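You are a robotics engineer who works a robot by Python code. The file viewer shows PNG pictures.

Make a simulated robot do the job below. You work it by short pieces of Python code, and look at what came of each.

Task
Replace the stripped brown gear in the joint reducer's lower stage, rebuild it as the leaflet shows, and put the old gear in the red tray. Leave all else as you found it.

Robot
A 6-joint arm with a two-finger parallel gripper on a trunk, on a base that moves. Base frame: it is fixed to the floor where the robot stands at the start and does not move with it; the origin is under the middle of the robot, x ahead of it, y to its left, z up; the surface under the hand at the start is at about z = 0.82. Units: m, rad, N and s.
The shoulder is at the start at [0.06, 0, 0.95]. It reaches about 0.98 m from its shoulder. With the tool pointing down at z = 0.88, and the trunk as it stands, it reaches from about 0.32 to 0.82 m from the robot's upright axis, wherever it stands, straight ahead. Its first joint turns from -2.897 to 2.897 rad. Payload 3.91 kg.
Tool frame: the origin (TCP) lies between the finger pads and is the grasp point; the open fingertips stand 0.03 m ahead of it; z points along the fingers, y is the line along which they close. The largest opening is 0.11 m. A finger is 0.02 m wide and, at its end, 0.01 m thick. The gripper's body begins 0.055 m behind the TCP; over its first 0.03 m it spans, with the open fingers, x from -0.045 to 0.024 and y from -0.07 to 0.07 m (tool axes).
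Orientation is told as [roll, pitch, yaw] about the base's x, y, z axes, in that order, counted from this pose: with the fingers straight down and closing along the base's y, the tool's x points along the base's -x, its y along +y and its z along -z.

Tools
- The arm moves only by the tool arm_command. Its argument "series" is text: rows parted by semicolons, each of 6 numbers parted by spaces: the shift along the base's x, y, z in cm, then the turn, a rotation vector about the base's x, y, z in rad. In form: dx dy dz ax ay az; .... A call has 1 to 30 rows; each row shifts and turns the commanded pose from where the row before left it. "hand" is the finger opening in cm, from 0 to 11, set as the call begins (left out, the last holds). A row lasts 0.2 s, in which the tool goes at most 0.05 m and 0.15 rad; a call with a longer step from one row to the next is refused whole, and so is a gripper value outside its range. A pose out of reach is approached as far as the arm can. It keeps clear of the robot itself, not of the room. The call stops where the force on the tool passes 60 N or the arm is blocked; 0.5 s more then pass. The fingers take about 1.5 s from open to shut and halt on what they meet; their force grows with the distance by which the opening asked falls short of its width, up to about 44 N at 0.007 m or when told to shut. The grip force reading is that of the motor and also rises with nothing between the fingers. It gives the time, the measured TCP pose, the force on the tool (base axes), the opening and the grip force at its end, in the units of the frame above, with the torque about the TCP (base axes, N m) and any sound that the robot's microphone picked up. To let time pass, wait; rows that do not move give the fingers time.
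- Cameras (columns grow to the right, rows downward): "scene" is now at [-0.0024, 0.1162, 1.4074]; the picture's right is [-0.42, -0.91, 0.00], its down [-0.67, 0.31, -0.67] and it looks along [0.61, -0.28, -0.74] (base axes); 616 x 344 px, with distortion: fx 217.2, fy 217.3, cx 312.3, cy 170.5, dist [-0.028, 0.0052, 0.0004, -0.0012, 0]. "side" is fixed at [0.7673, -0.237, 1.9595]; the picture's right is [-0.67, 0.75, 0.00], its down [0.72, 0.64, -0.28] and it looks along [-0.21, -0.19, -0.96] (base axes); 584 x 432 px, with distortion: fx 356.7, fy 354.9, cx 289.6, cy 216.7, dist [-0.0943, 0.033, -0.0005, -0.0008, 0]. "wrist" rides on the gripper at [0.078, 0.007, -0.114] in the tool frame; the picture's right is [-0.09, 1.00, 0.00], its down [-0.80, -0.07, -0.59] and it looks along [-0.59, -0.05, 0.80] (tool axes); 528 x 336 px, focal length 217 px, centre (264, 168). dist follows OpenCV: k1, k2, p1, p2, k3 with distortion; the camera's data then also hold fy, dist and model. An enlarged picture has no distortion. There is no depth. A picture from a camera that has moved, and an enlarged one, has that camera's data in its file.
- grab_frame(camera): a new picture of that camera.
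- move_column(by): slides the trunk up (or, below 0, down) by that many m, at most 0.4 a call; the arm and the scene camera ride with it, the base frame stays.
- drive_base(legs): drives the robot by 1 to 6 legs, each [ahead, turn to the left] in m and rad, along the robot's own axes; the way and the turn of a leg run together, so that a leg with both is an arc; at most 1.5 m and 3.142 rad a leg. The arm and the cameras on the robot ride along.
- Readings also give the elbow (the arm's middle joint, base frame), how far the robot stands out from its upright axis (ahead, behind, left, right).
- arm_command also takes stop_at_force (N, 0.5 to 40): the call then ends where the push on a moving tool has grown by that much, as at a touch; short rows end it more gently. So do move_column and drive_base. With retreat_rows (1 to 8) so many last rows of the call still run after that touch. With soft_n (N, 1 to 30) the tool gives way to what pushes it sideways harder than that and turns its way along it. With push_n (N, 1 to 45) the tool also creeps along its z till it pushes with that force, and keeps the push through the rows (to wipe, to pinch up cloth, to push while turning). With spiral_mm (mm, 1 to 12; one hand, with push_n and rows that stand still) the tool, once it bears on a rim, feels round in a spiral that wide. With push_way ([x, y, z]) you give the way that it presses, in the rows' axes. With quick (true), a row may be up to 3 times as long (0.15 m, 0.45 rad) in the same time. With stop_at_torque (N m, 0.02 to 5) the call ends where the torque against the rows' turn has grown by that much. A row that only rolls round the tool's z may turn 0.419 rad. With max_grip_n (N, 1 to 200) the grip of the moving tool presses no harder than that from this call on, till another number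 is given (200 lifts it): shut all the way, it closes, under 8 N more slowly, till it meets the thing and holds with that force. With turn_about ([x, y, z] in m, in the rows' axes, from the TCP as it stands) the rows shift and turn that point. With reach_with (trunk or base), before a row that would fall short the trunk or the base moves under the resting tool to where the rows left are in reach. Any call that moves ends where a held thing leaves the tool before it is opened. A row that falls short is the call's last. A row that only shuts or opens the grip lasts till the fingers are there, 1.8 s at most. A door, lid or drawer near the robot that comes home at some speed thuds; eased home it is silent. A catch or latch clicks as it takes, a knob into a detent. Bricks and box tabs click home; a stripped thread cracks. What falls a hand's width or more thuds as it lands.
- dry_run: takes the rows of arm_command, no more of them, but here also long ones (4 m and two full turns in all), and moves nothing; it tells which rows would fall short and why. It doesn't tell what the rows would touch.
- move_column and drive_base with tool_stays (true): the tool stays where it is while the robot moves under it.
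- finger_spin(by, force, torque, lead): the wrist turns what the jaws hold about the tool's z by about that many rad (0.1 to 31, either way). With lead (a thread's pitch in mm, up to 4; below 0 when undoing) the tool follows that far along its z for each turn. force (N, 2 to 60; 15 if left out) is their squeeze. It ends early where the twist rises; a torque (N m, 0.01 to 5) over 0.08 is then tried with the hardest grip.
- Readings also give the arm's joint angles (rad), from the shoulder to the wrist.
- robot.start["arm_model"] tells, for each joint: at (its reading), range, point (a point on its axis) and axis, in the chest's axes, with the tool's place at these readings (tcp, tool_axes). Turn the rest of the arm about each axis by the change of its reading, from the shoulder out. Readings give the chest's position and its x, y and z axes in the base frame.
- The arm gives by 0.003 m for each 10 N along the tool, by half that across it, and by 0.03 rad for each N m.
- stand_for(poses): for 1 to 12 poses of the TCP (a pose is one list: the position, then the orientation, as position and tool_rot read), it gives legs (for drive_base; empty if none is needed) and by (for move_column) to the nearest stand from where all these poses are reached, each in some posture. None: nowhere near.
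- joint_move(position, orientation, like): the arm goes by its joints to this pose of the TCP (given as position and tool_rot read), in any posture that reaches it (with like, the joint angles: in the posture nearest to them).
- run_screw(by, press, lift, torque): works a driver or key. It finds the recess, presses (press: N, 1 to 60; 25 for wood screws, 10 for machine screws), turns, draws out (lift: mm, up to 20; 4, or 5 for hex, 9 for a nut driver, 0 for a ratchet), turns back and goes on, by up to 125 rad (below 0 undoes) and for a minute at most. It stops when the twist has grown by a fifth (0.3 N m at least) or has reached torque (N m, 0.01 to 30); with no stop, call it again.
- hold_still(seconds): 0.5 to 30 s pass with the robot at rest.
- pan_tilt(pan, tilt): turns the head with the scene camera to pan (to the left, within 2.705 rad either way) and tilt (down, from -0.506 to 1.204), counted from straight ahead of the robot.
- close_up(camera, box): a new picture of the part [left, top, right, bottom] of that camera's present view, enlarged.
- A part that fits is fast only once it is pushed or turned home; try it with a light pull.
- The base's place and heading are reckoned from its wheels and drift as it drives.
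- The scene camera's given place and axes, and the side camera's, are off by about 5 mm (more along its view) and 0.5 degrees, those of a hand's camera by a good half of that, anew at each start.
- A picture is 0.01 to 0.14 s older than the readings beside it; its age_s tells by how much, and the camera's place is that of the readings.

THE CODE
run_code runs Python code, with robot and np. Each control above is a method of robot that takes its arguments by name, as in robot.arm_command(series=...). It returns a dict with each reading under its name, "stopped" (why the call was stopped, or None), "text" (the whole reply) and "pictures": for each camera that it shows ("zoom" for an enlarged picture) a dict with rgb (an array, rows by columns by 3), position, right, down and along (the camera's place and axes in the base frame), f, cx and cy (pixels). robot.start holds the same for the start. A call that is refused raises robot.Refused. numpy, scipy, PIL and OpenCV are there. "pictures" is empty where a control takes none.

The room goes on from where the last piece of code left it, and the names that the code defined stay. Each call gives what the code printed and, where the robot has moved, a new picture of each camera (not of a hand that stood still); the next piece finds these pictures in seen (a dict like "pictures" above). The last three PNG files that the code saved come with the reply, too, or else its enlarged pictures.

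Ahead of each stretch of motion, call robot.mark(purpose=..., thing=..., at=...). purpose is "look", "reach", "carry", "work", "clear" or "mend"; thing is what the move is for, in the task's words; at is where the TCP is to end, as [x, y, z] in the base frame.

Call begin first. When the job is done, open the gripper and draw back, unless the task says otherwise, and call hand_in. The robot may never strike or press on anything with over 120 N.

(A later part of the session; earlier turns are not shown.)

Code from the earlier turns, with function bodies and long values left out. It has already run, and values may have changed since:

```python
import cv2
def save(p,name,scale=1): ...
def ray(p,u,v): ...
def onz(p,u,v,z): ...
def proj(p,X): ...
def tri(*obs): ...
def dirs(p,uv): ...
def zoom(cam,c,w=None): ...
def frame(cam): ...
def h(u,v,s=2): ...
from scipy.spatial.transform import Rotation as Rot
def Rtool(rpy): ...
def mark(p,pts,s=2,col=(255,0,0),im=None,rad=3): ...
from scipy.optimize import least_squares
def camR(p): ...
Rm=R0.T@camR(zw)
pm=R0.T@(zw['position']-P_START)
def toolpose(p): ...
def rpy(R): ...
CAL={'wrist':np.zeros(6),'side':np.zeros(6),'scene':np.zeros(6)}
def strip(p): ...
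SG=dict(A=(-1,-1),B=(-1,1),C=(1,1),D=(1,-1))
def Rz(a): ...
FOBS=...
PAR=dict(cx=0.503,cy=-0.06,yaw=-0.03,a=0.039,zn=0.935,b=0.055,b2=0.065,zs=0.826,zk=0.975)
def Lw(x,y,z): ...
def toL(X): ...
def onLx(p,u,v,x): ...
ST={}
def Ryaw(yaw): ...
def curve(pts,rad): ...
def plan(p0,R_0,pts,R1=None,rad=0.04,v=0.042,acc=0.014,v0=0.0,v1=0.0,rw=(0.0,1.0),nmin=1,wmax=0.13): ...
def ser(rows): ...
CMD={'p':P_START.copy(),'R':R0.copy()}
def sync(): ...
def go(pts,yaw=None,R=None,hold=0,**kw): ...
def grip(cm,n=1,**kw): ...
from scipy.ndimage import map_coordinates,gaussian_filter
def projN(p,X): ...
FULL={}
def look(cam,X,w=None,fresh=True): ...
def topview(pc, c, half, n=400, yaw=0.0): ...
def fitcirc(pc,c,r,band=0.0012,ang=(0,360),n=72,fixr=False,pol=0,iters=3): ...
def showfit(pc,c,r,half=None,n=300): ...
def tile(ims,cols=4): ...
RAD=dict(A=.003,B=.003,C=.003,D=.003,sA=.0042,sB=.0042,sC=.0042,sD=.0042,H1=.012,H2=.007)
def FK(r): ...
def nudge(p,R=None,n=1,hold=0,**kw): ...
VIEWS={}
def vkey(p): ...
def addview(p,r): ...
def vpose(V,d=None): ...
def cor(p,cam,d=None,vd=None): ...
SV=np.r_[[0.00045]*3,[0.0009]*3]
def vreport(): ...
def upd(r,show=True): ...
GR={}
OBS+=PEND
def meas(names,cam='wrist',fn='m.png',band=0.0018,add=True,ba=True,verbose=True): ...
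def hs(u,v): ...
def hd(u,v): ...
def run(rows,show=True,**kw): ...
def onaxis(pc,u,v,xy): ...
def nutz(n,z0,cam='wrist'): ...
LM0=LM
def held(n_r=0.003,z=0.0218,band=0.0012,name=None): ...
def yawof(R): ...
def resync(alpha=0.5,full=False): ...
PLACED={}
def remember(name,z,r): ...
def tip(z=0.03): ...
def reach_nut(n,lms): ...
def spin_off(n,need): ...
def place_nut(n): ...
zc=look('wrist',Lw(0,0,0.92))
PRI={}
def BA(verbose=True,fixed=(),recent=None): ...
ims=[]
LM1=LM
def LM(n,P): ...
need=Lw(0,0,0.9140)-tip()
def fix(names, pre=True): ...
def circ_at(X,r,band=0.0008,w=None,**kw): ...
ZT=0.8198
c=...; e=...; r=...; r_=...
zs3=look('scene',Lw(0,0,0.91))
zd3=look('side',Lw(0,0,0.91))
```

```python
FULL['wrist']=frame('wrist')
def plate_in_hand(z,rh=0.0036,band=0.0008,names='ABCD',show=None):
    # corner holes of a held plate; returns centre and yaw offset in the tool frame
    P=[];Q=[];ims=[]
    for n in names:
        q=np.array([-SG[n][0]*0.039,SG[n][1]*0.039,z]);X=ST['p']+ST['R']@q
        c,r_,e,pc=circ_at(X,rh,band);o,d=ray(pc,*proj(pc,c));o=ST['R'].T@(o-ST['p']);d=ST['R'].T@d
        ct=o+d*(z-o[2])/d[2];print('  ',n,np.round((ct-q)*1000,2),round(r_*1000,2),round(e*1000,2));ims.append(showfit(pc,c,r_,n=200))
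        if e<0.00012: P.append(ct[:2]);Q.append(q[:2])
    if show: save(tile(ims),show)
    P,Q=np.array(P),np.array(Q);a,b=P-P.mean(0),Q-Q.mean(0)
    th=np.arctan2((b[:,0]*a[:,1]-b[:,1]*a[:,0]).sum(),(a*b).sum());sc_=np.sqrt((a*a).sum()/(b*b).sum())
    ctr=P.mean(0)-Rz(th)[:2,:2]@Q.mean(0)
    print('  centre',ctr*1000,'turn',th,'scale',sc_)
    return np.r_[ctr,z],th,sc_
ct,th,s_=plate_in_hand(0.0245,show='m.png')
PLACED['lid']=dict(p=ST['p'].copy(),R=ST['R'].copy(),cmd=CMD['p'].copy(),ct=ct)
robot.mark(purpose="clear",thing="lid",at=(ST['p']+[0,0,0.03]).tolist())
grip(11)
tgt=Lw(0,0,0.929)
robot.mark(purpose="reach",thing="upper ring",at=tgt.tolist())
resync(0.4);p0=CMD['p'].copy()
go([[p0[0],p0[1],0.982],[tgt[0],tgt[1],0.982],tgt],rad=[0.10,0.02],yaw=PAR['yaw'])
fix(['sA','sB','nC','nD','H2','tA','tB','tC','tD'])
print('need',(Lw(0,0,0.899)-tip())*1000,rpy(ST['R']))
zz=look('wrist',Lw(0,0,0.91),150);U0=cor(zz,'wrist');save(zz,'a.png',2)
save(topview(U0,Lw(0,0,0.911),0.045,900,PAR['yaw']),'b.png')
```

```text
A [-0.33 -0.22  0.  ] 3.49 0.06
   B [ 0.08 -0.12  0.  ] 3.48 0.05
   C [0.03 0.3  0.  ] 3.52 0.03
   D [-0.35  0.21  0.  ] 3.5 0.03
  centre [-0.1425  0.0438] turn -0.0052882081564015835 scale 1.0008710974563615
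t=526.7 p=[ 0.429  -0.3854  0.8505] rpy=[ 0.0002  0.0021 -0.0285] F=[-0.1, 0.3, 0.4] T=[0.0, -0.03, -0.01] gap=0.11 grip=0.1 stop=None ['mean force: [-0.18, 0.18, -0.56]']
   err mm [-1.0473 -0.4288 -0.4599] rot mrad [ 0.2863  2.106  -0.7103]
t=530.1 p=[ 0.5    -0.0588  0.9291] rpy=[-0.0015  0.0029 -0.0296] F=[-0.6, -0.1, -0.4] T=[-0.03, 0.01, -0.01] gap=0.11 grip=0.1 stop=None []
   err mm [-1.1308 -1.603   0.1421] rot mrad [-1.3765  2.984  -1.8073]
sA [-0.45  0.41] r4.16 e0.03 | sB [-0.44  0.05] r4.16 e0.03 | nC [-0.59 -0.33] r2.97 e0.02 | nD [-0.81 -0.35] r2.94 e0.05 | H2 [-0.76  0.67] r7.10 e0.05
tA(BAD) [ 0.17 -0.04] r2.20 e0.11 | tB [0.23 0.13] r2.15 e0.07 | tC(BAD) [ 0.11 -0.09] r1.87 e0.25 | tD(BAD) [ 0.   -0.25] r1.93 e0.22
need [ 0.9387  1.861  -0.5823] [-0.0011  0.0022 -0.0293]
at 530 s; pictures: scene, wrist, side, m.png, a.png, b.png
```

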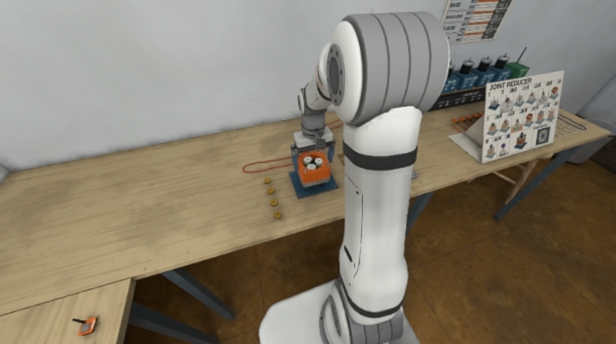

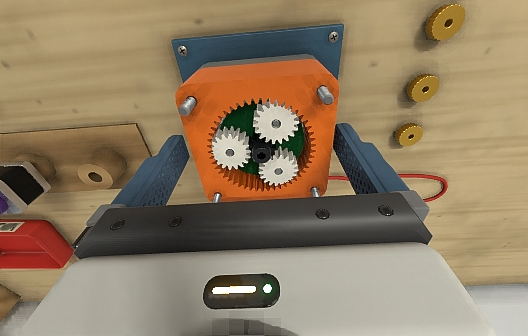

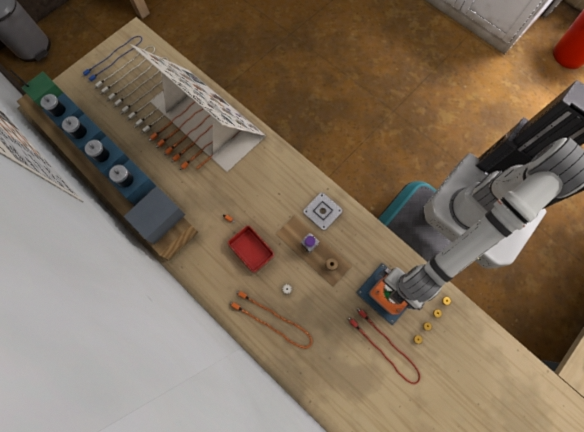

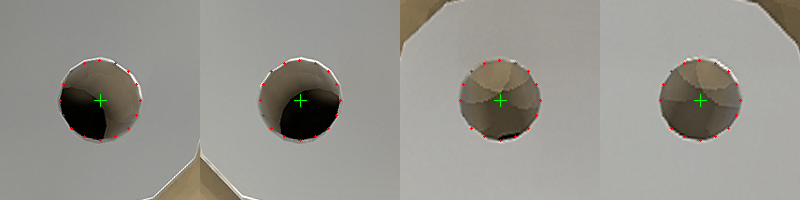

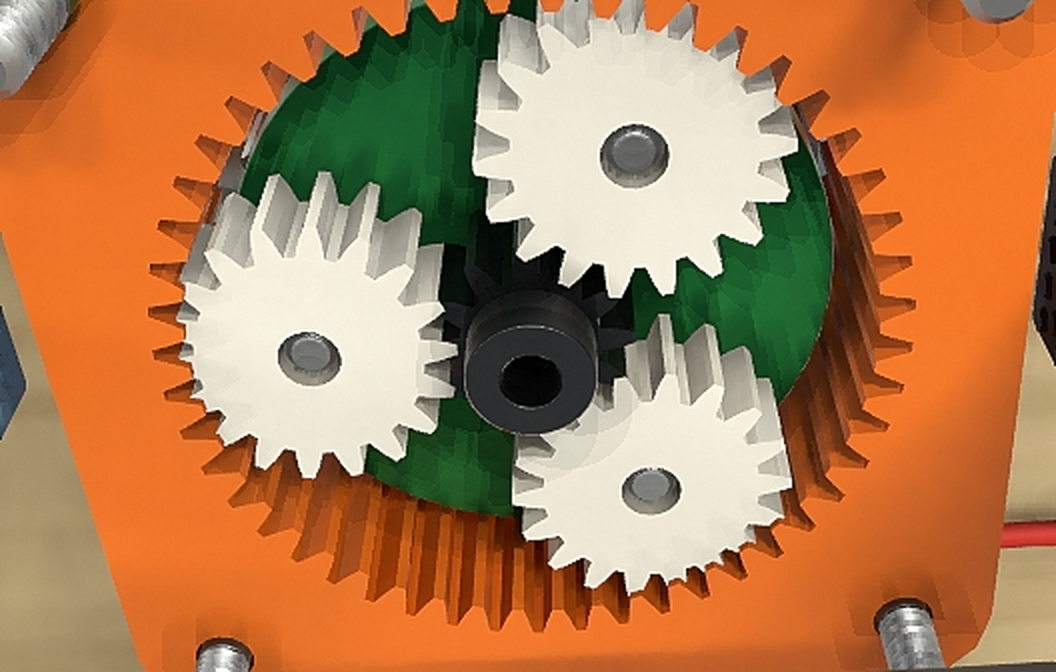

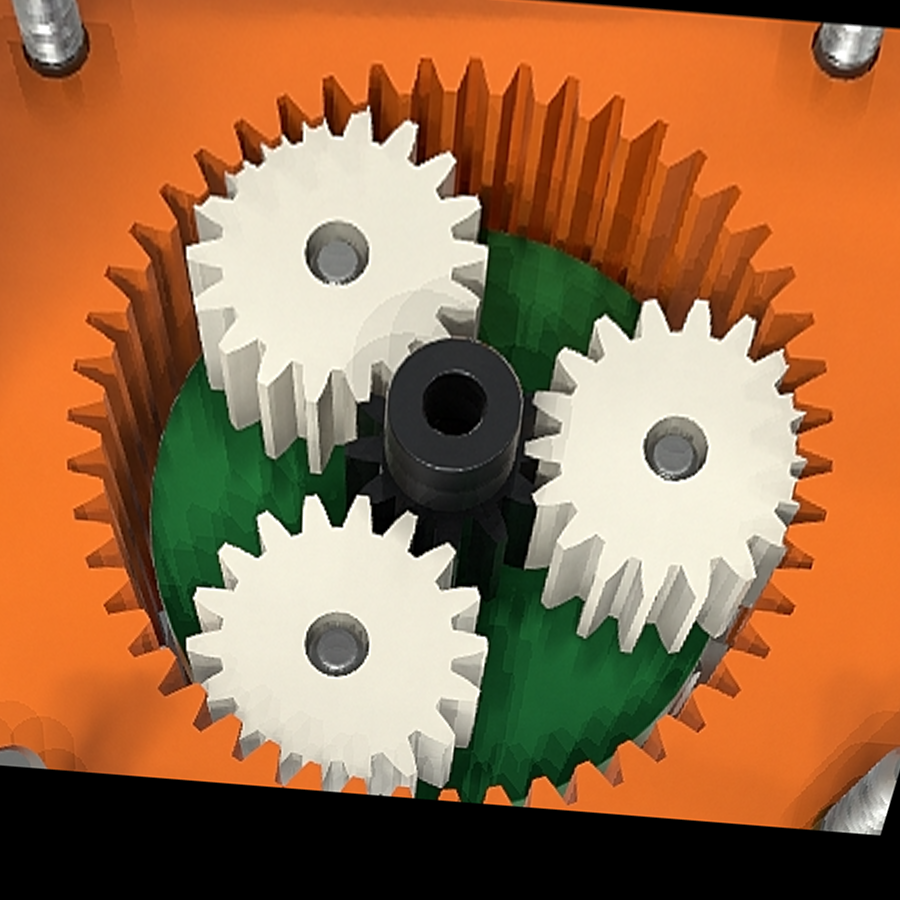

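```python
OBS[:]=[o for o in OBS if not(isinstance(o[2],str) and o[2]=='tB' and vkey(o[1])==vkey(ST['w']))];BA(False)
def outline(N,rr,rt,wr,wt,m=6):
    # flank sample points (x along tooth, y across) and normals, for N teeth at phase 0
    t=np.linspace(0.15,0.9,m);P=[];Nn=[]
    for s in (-1,1):
        a=np.array([rr,s*wr/2]);b=np.array([rt,s*wt/2]);d=(b-a)/np.linalg.norm(b-a);n=np.array([-d[1],d[0]])*s*np.sign(rt-rr)
        P+=list(a+(b-a)*t[:,None]);Nn+=[n]*m
    for y in (-wt/4,wt/4):P.append([rt,y]);Nn.append([np.sign(rt-rr),0])
    P,Nn=np.array(P),np.array(Nn);PP=[];NN=[]
    for k in range(N):
        R=Rz(2*np.pi*k/N)[:2,:2];PP.append(P@R.T);NN.append(Nn@R.T)
    return np.concatenate(PP),np.concatenate(NN)
GEAR={'planet':(18,0.0116,0.0150,0.0031,0.0009),'sun':(12,0.0071,0.0105,0.0030,0.0008),'ringgap':(48,0.0345,0.0379,0.0037,0.0010)}
def gearfit(pc,c,kind,free=True,gain=1.0,mask=None,span=0.0008):
    N=GEAR[kind][0];P,Nn=outline(*GEAR[kind]);img=gaussian_filter(np.log(pc['rgb'].astype(float)+12),(0.6,0.6,0));c=np.array(c,float)
    Hh,Ww=img.shape[:2]
    def score(x):
        R=Rz(x[2]+PAR['yaw'])[:2,:2];p=P@R.T+c[:2]+x[:2];n=Nn@R.T;z=np.full((len(p),1),c[2]);I=[];ok=np.ones(len(p),bool)
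        for s in (-1,1):
            uv=projN(pc,np.c_[p+s*0.00018*n,z]);ok&=(uv[:,0]>1)&(uv[:,0]<Ww-2)&(uv[:,1]>1)&(uv[:,1]<Hh-2)
            I.append(np.stack([map_coordinates(img[...,k],[uv[:,1],uv[:,0]],order=1,mode='nearest') for k in range(3)],-1))
        g=np.minimum(np.linalg.norm(I[0]-I[1],axis=1),0.5)**0.7
        if mask is not None: ok&=mask(p)
        return -(g*ok).sum()/max(ok.sum(),1)
    from scipy.optimize import minimize
    ph=np.arange(0,2*np.pi/N,np.radians(0.25 if N<30 else 0.1));sc_=[score([0,0,a]) for a in ph];x=np.array([0,0,ph[int(np.argmin(sc_))]])
    if free:
        s=minimize(lambda y:score(y*[1e-3,1e-3,0.07]),x/[1e-3,1e-3,0.07],method='Nelder-Mead',options=dict(initial_simplex=x/[1e-3,1e-3,0.07]+np.r_[np.zeros((1,3)),np.eye(3)*0.2],xatol=0.005,fatol=1e-4));x=s.x*[1e-3,1e-3,0.07]
    return c+[x[0],x[1],0],np.degrees(x[2])%(360/N),-score(x)
def drawgear(im,c0,half,c,kind,ph,col=(255,0,0)):
    n=im.shape[0];P,_=outline(*GEAR[kind]);p=P@Rz(np.radians(ph))[:2,:2].T+(toL(c)-toL(c0))[:2]
    for x,y in p: cv2.circle(im,(int(round(n/2-0.5-y/half*n/2)),int(round(n/2-0.5-x/half*n/2))),1,col,-1)
def polar(c): l=toL(c);return np.hypot(l[0],l[1])*1000,np.degrees(np.arctan2(l[1],l[0]))
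U0=cor(zz,'wrist')
ZP2=0.911
for z in (0.910,0.911,0.912):
    cs_=[fitcirc(U0,Lw(0.0225*np.cos(np.radians(a)),0.0225*np.sin(np.radians(a)),z),0.0032,band=0.0008) for a in (30,150,270)]
    print(z,[np.round(polar(c[0]),2) for c in cs_],toL(np.mean([c[0] for c in cs_],0)),[round(c[1]*1000,2) for c in cs_])
im=topview(U0,Lw(0,0,ZP2),0.045,1000,PAR['yaw']).copy()
for a in (30,150,270):
    c=fitcirc(U0,Lw(0.0225*np.cos(np.radians(a)),0.0225*np.sin(np.radians(a)),ZP2),0.0032,band=0.0008)[0]
    c,ph,s=gearfit(U0,c,'planet');print(polar(c),ph,s);drawgear(im,Lw(0,0,0),0.045,c,'planet',ph)
save(im,'a.png')
c,ph,s=gearfit(U0,Lw(0,0,0.9125),'ringgap');print(toL(c),ph,s)
im=topview(U0,Lw(0,0,0.9125),0.045,1000,PAR['yaw']).copy();drawgear(im,Lw(0,0,0),0.045,c,'ringgap',ph,(0,0,255));save(im,'b.png')
```

```text
0.91 [array([23.48, 28.91]), array([ 22.01, 148.85]), array([ 22.79, -87.83])] [ 0.0009 -0.      0.91  ] [np.float64(3.23), np.float64(3.23), np.float64(3.24)]
0.911 [array([22.81, 29.79]), array([ 22.4 , 149.51]), array([ 22.54, -89.36])] [0.0002 0.0001 0.911 ] [np.float64(3.21), np.float64(3.21), np.float64(3.22)]
0.912 [array([22.14, 30.73]), array([ 22.79, 150.16]), array([ 22.3 , -90.93])] [-0.0004  0.0001  0.912 ] [np.float64(3.19), np.float64(3.19), np.float64(3.19)]
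(np.float64(22.801070179591566), np.float64(29.941830857833338)) 9.927570539546235 0.4768295635155405
(np.float64(22.44308236574184), np.float64(149.66295966920853)) 10.032197520421935 0.501385422040894
(np.float64(22.482387272867), np.float64(-89.41033704252052)) 10.192103391218053 0.5081146260588428
[0.0001 0.0002 0.9125] 3.6383700643332575 0.5732563042098824
at 530 s; pictures: a.png, b.png
```

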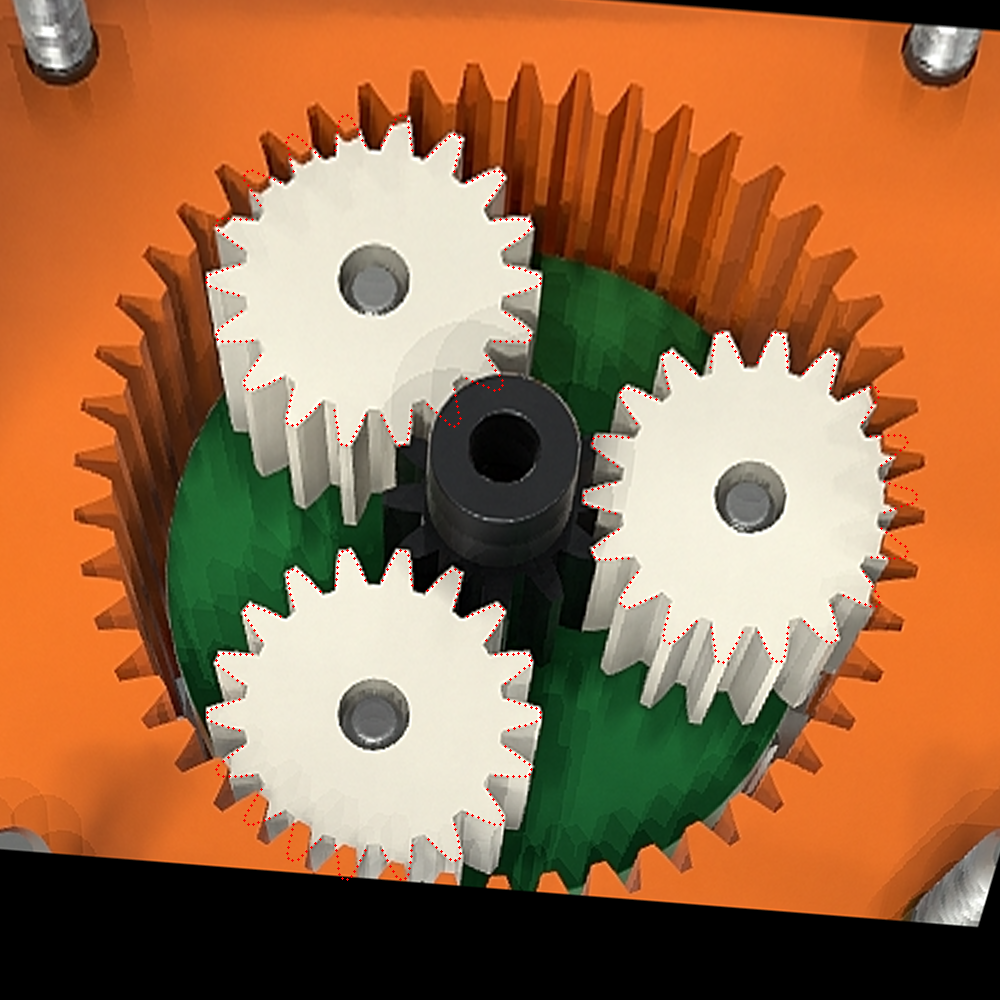

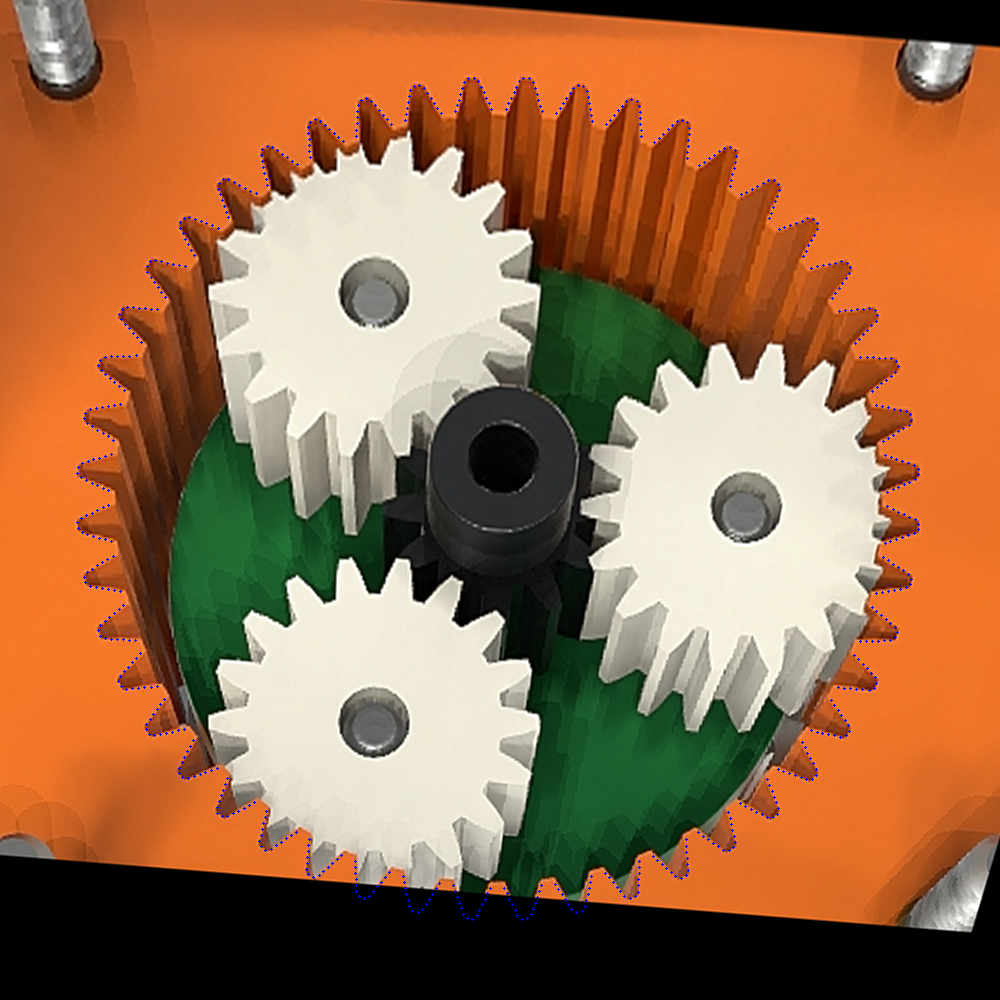

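```python
need=Lw(0,0,0.899)-tip();print(need*1000)
robot.mark(purpose="reach",thing="upper ring",at=(ST['p']+need).tolist())
r=run([np.r_[need*100*[0.7,0.7,0],0,0,PAR['yaw']-yawof(ST['R'])]]+[np.zeros(6)]*4,hand=0,max_grip_n=30)
fix(['sA','sB','nC','H2'])
print((Lw(0,0,0.899)-tip())*1000,rpy(ST['R']))
GR['ring2']=dict(V=VIEWS[vkey(ST['w'])],top=ST['R'].T@(Lw(0,0,0.9125)-ST['p']));print(GR['ring2']['top'])
robot.mark(purpose="carry",thing="upper ring",at=[0.43,-0.25,0.857])
r=run([[0,0,0.5,0,0,0]]*9,stop_at_force=12)
fix(['sA','sB','nC','H2'])
zs3=look('scene',Lw(0,0,0.92));save(zs3,'a.png',2)
ct,th,s_=plate_in_hand(GR['ring2']['top'][2],names='AB',show='m.png')
```

```text
[ 0.863   1.8189 -0.637 ]
t=531.1 p=[ 0.5007 -0.057   0.9291] rpy=[-0.0002  0.0027 -0.0271] F=[-0.7, 0.2, 1.2] T=[-0.11, -0.08, -0.04] gap=0.0975 grip=29.1 stop=None ['mean force: [0.33, -0.03, 1.01]']
   err mm [-1.0239 -1.1115  0.1495] rot mrad [-0.1372  2.6614 -0.9979]
sA [ 0.02 -0.08] r4.17 e0.03 | sB [-0.15 -0.24] r4.17 e0.04 | nC [-0.3  -0.29] r2.98 e0.03 | H2 [-0.01  0.3 ] r7.09 e0.04
[ 0.4656 -0.2299 -0.3947] [-0.0002  0.0026 -0.0279]
[-0.0004 -0.0002  0.0169]
t=533.4 p=[ 0.5011 -0.0556  0.9742] rpy=[ 0.0011  0.0012 -0.0301] F=[0.1, -0.3, -1.9] T=[-0.03, 0.02, -0.04] gap=0.0972 grip=28.6 stop=None []
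   err mm [-0.5784  0.2983  0.1667] rot mrad [ 1.1603  1.196  -4.0055]
sA [-0.2   0.42] r4.17 e0.05 | sB [-0.1   0.62] r4.17 e0.04 | nC [0.11 0.83] r3.00 e0.02 | H2 [-0.24  0.24] r7.11 e0.04
   A [-0.03  0.04 -0.  ] 3.35 0.02
   B [-0.08  0.1  -0.  ] 3.35 0.02
  centre [-0.0549  0.0489] turn 0.0005163539225171567 scale 1.0006872749246671
at 533 s; pictures: scene, wrist, side, a.png, m.png
```

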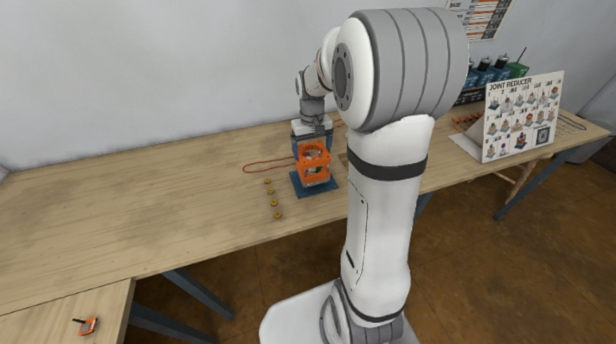

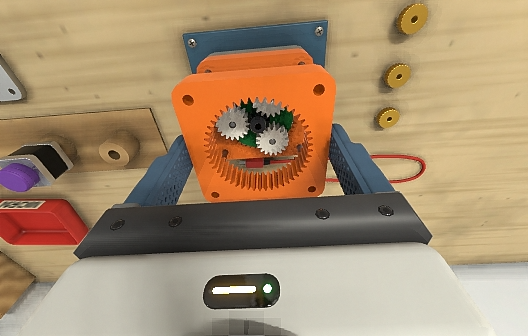

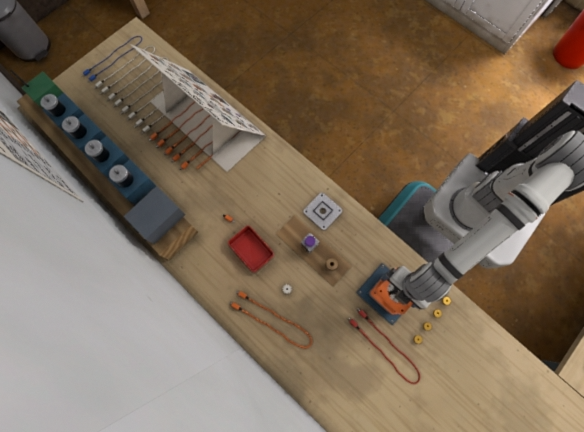

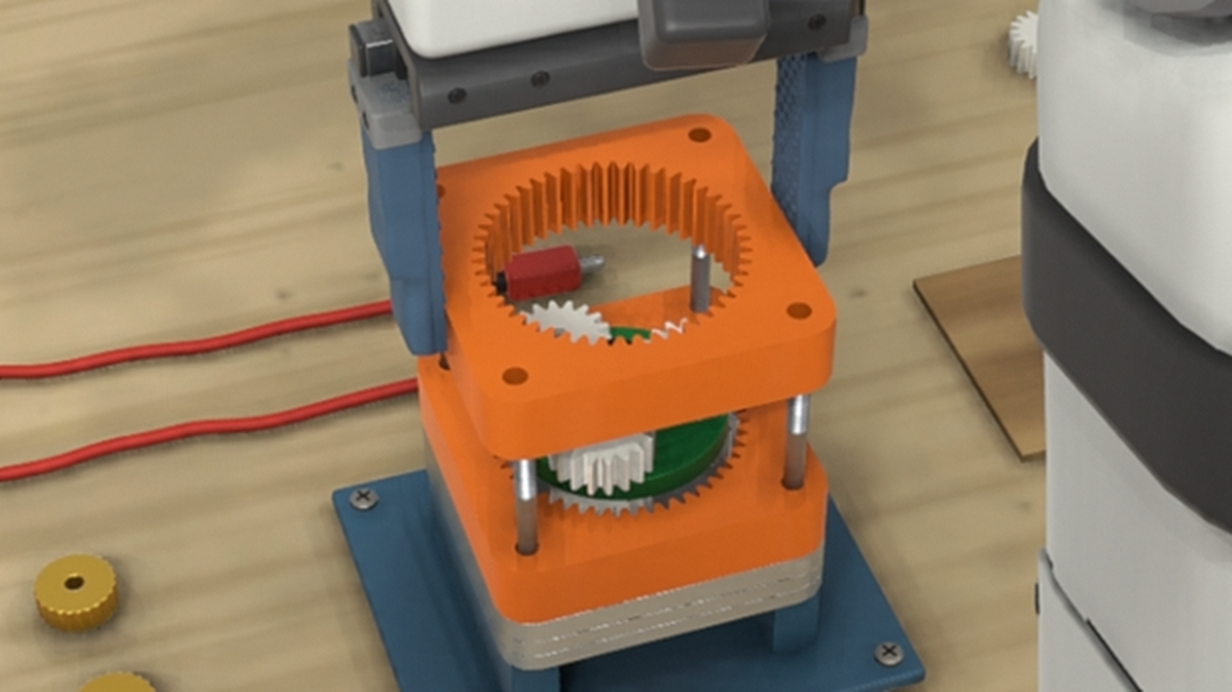

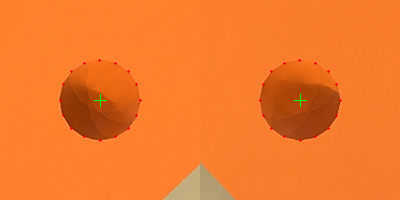

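```python
cs3=cor(zs3,'scene')
zb2=onLx(cs3,*h(660,425),-0.049)[2];top=(ST['p']+ST['R']@GR['ring2']['top'])[2];print('ring2 top',top,'bottom',zb2,top-zb2)
print('ring1 bottom',onLx(cs3,*h(660,595),-0.049)[2],'ring1 top',toL(onaxis(cs3,*h(526,549),LM('B',PAR)[:2])[0]),toL(onaxis(cs3,*h(793,484),LM('A',PAR)[:2])[0]))
TH2=top-zb2
assert 0.018<TH2<0.028
resync(0.4);p0=CMD['p'].copy();q=np.array([0.43,-0.25,0.819+TH2+GR['ring2']['top'][2]])
robot.mark(purpose="carry",thing="upper ring",at=q.tolist())
go([[p0[0],p0[1],0.992],[q[0],q[1],0.992],q+[0,0,0.007]],rad=[0.015,0.06],yaw=PAR['yaw'])
r=run([[0,0,-0.25,0,0,0]]*6,stop_at_force=4)
zs4=look('scene',Lw(0,0,0.90));save(zs4,'a.png',2)
zd4=look('side',Lw(0,0,0.90));save(zd4['rgb'][50:382,126:458],'b.png',3)
```

```text
ring2 top 0.9569653549246894 bottom 0.9372844711797316 0.0196808837449578
ring1 bottom 0.8695731538220037 ring1 top [-0.039   0.0393  0.8909] [-0.0392 -0.0394  0.8907]
t=535.9 p=[ 0.4309 -0.251   0.8622] rpy=[ 0.0013  0.002  -0.0292] F=[0.5, 0.0, -1.0] T=[0.0, -0.02, -0.01] gap=0.0972 grip=28.7 stop=None []
   err mm [ 0.8817 -1.0037 -0.3959] rot mrad [ 1.3285  1.9174 -1.5163]
t=537.4 p=[ 0.4294 -0.2511  0.8564] rpy=[-0.0006  0.0024 -0.0282] F=[0.2, -0.4, 0.7] T=[0.01, -0.07, -0.02] gap=0.0972 grip=29.0 stop=stopped in row 5: the force on the tool changed by as much as was asked; the commanded pose now lies on the row's line, as far along as the tool got ["stopped in row 5: the force on the tool changed by as much as was asked; the commanded pose now lies on the row's line, as far along as the tool got"]
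   err mm [-0.6017 -1.123   0.    ] rot mrad [-0.5357  2.4505 -0.454 ]
at 537 s; pictures: scene, wrist, side, a.png, b.png
```

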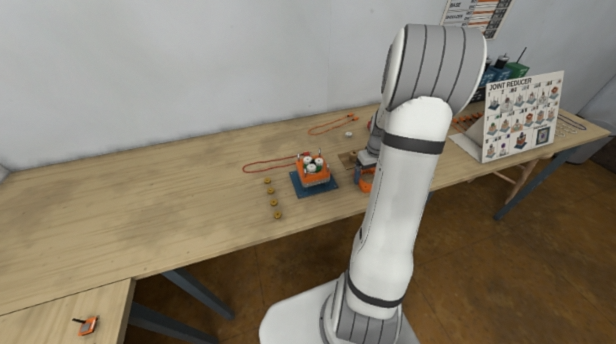

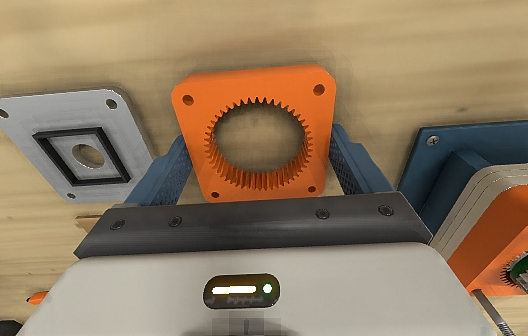

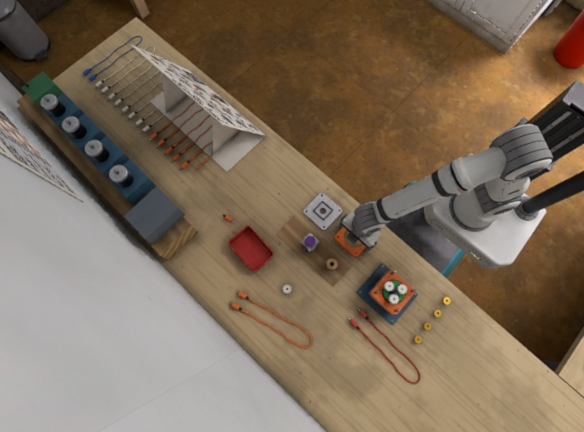

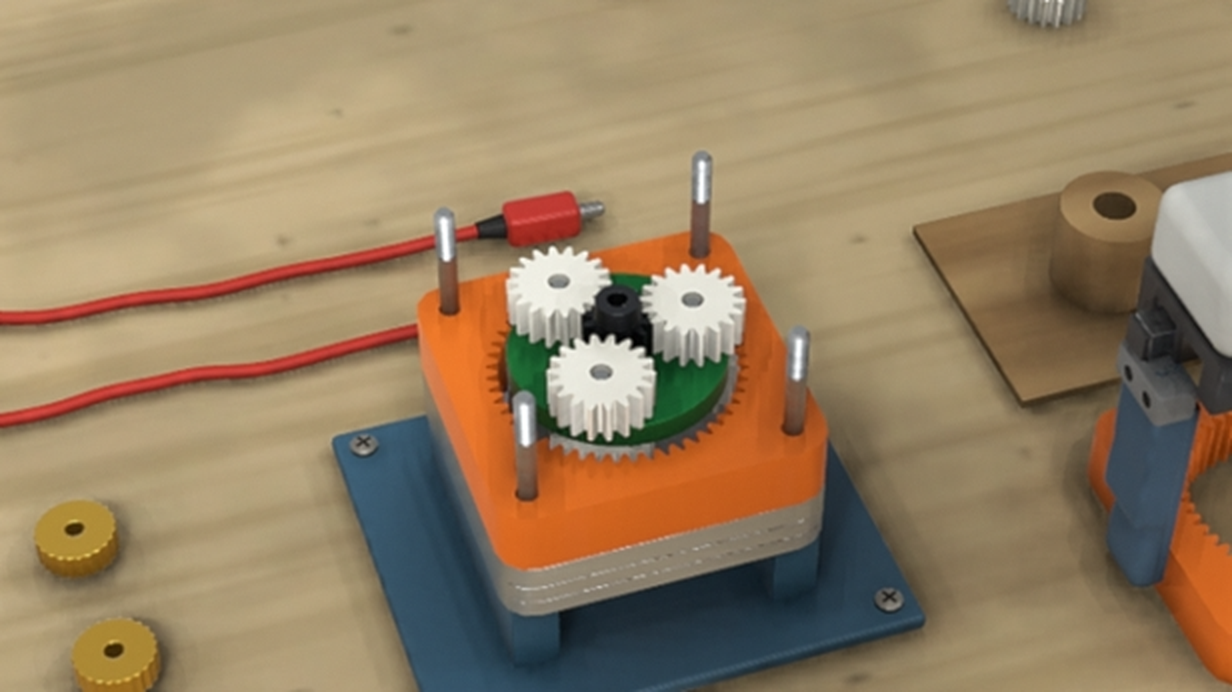

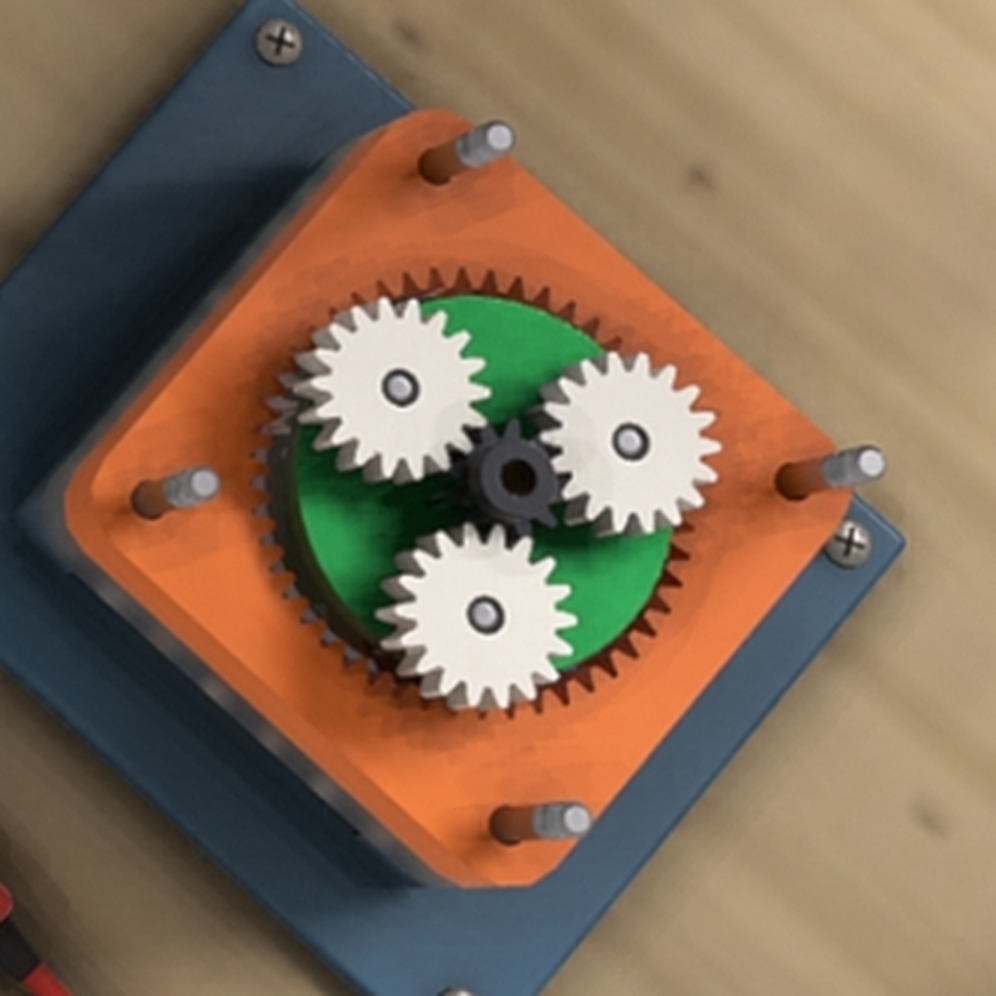

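```python
FULL['wrist']=frame('wrist')
ct,th,s_=plate_in_hand(GR['ring2']['top'][2])
PLACED['ring2']=dict(p=ST['p'].copy(),R=ST['R'].copy(),cmd=CMD['p'].copy(),ct=ct)
cs4,cd4=cor(zs4,'scene'),cor(zd4,'side')
ims=[]
for z in (0.897,0.898,0.899,0.900):
    P=[]
    out=[]
    for a in ((75,105),(195,225),(315,345)):
        c,r_,e=fitcirc(U0,Lw(0,0,z),0.032,band=0.0015,ang=(a[0]-2,a[1]-2),fixr=True,iters=1)
    th_=np.radians([90,330]);
    rr=np.linspace(0.028,0.036,161)
    for a in th_:
        X=np.array([Lw(r*np.cos(a),r*np.sin(a),z) for r in rr]);uv=projN(U0,X)
        I=np.stack([map_coordinates(U0['rgb'][...,k].astype(float),[uv[:,1],uv[:,0]],order=1) for k in range(3)],-1)
        gmask=I[:,1]>I[:,0];out.append(round(rr[np.argmin(gmask)]*1000,2))
    for a in np.radians([210,200,220]):
        X=np.array([Lw(r*np.cos(a),r*np.sin(a),z) for r in rr]);uv=projN(cd4,X)
        I=np.stack([map_coordinates(cd4['rgb'][...,k].astype(float),[uv[:,1],uv[:,0]],order=1) for k in range(3)],-1)
        gmask=I[:,1]>I[:,0];out.append(round(rr[np.argmin(gmask)]*1000,2))
    print(z,out)
im=cv2.resize(cs4['rgb'],None,fx=4,fy=4,interpolation=cv2.INTER_CUBIC)
for z,col in ((0.899,(255,0,0)),(0.893,(0,0,255))):
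    im=mark(cs4,[Lw(0.032*np.cos(a),0.032*np.sin(a),z) for a in np.linspace(0,6.28,60)],4,col,im,2)
save(im[400:1050,850:1650],'a.png',1.4)
```

```text
A [-0.06  0.04  0.  ] 3.35 0.02
   B [-0.1  0.1  0. ] 3.35 0.02
   C [-0.31  0.08  0.  ] 3.34 0.02
   D [-0.27 -0.08  0.  ] 3.35 0.02
  centre [-0.186  0.034] turn 0.0007238784869911164 scale 1.002050994165193
0.897 [np.float64(32.25), np.float64(33.45), np.float64(32.7), np.float64(32.8), np.float64(32.7)]
0.898 [np.float64(32.15), np.float64(32.7), np.float64(32.55), np.float64(32.55), np.float64(32.55)]
0.899 [np.float64(32.0), np.float64(31.95), np.float64(32.35), np.float64(32.35), np.float64(32.4)]
0.9 [np.float64(31.8), np.float64(31.25), np.float64(32.2), np.float64(32.1), np.float64(32.3)]
at 537 s; pictures: a.png
```

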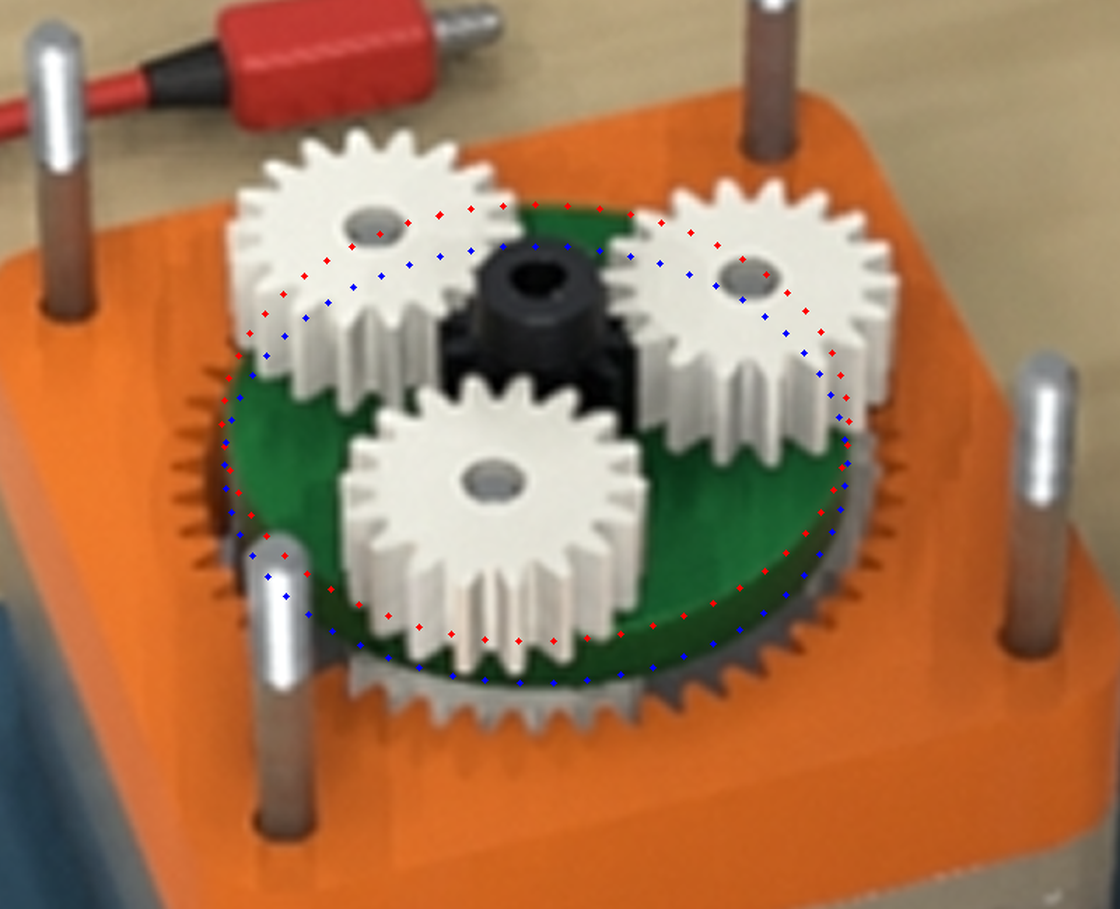

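```python
robot.mark(purpose="clear",thing="upper ring",at=(ST['p']+[0,0,0.03]).tolist())
grip(11)
YC=PAR['yaw']+np.pi/2
tgt=Lw(0,-0.0083,0.9232)
robot.mark(purpose="reach",thing="green carrier with its planets",at=tgt.tolist())
resync(0.4);p0=CMD['p'].copy()
print(robot.dry_run(series=ser([np.r_[(tgt-p0)*100,0,0,np.pi/2]]))['text'][:300])
go([[p0[0],p0[1],0.985],[tgt[0],tgt[1],0.985],tgt],rad=[0.06,0.015],yaw=YC,rw=(0.10,0.76),wmax=0.148)
fix(['sA','sD','sB','sC','nA','nB','nC','nD','tA','tB','tC','tD'])
print('need',(Lw(0,-0.0083,0.8922)-tip())*1000,rpy(ST['R']),YC)
zz=look('wrist',Lw(0,0,0.90),190);save(zz,'a.png',2)
```

```text
t=537.9 p=[ 0.4297 -0.2496  0.8562] rpy=[ 0.0011  0.0022 -0.0286] F=[-0.3, 0.6, 1.2] T=[0.02, -0.04, -0.02] gap=0.1101 grip=0.1 stop=None ['mean force: [-0.32, -0.06, -0.05]']
   err mm [-0.2522  0.3748 -0.1982] rot mrad [ 1.1398  2.211  -0.9115]
every row is in reach
t=542.4 p=[ 0.5007 -0.0663  0.9235] rpy=[ 0.0004 -0.0007  1.5431] F=[-0.3, 0.3, -0.6] T=[0.03, 0.01, 0.01] gap=0.1101 grip=0.0 stop=None []
   err mm [-0.1334 -0.8223  0.3419] rot mrad [0.7446 0.3432 0.0113]
sA [0.56 0.3 ] r4.15 e0.04 | sD [0.41 0.24] r4.17 e0.04 | sB(BAD) [0.1  1.17] r4.27 e0.29 | sC(BAD) [ 0.94 -1.36] r3.84 e0.22 | nA(BAD) [-0.39  0.56] r3.04 e0.23 | nB(BAD) [ 0.28 -0.37] r2.96 e0.25 | nC(BAD) [-0.48 -0.88] r3.17 e0.23 | nD(BAD) [0.14 1.3 ] r2.61 e0.21
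tA [0.1 0.2] r1.98 e0.02 | tB(BAD) [ 0.14 -0.02] r2.10 e0.19 | tC(BAD) [-0.28  0.31] r2.23 e0.19 | tD [0.11 0.16] r2.01 e0.07
need [ 0.6459  1.168  -1.4341] [ 0.0001 -0.0011  1.5432] 1.5430632104174702
at 542 s; pictures: scene, wrist, side, a.png
```

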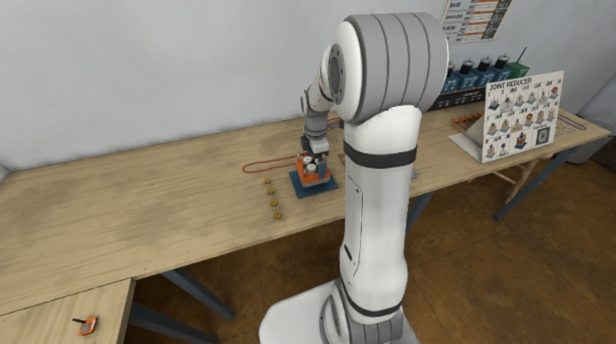

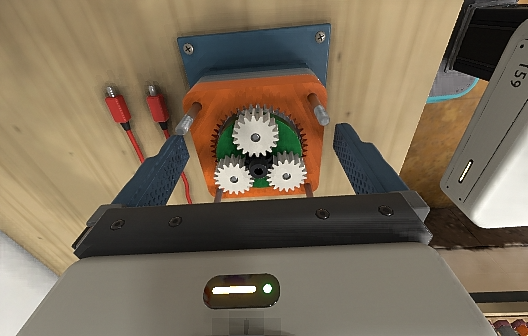

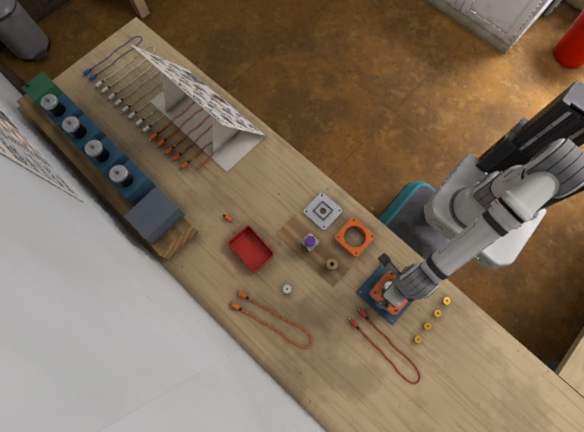

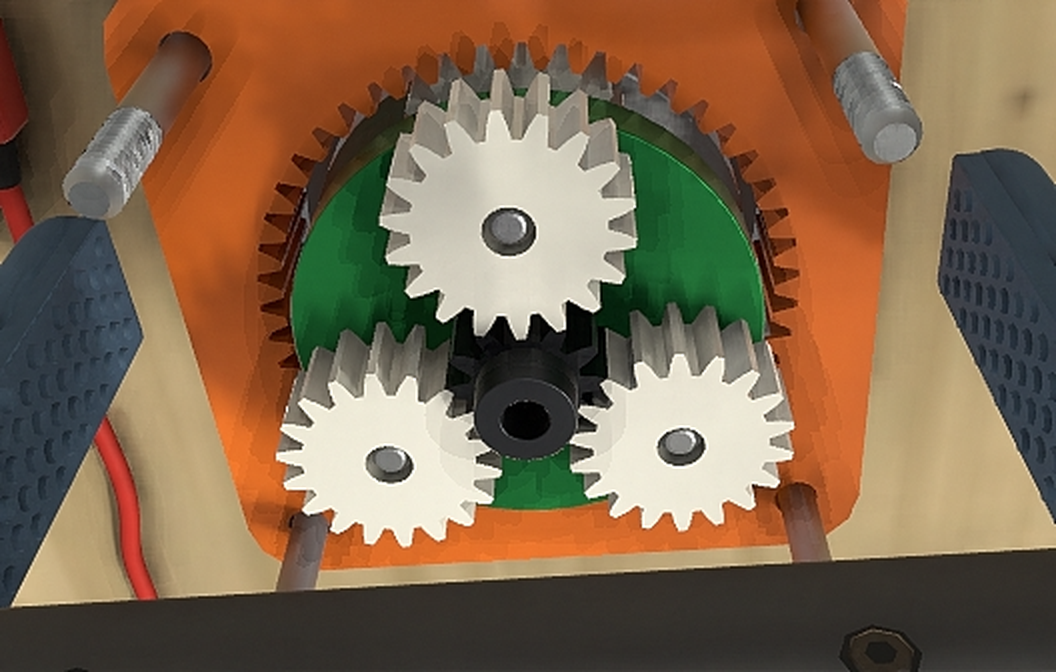

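```python
need=Lw(0,-0.0083,0.8924)-tip()
run([np.r_[need*100*0.9,0,0,0]],hand=7.2)
fix(['sA','sD','tA','tD'])
need=Lw(0,-0.0083,0.8924)-tip();print('need',need*1000)
def stage(z,angs=(30,150,270),ctr=None,a0=0.,rb=0.0032):
    ctr=Lw(0,0,z) if ctr is None else np.r_[ctr[:2],z];out=[]
    for a in angs:
        X=ctr+Rz(PAR['yaw']+np.radians(a+a0))@[0.0225,0,0];c,r_,e,pc=circ_at(X,rb,0.0009);out.append(c);print('   pl',a,np.round((c-X)[:2]*1000,2),round(r_*1000,2),round(e*1000,2))
    return np.array(out)
if abs(need[1])<0.0011 and abs(need[0])<0.001 and -0.0015<need[2]<0.0009:
    grip(0,n=3,max_grip_n=20)
    fix(['sA','sD','tA','tD'])
    P=stage(0.9113);print('centre',toL(P.mean(0)),'tip',toL(tip()))
    zz=look('wrist',Lw(0,0,0.90),160);save(zz,'a.png',2)
    zs4=look('scene',Lw(0,0,0.90));save(zs4,'b.png',2)
```

```text
t=543.6 p=[ 0.5006 -0.0654  0.923 ] rpy=[ 0.0001 -0.0005  1.5426] F=[-0.5, 0.6, 0.8] T=[-0.01, -0.08, -0.01] gap=0.0977 grip=30.5 stop=None []
   err mm [-0.8531 -1.0156  0.8908] rot mrad [ 0.5197  0.058  -0.4551]
sA [-0.47  0.19] r4.17 e0.04 | sD [-0.27  0.13] r4.17 e0.04
tA [-0.11  0.21] r1.99 e0.02 | tD [0.02 0.18] r2.01 e0.06
need [-0.0927  0.1497 -0.2445]
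t=544.4 p=[ 0.5006 -0.0654  0.9229] rpy=[ 0.0001 -0.0005  1.5426] F=[0.1, 0.6, 0.3] T=[-0.03, 0.04, -0.01] gap=0.0978 grip=22.1 stop=None ['mean force: [-0.33, -0.4, 0.29]']
   err mm [-0.8533 -1.0198  0.8546] rot mrad [ 0.4539  0.0629 -0.4571]
sA [-0.41  0.17] r4.17 e0.04 | sD [-0.24  0.11] r4.18 e0.04
tA [-0.1   0.16] r1.99 e0.02 | tD [0.   0.13] r2.01 e0.05
   pl 30 [0.1  0.27] 3.21 0.02
   pl 150 [-0.02  0.28] 3.21 0.02
   pl 270 [0.03 0.19] 3.22 0.02
centre [0.     0.0002 0.9113] tip [ 0.0001 -0.0084  0.8927]
at 544 s; pictures: scene, wrist, side, a.png, b.png
```

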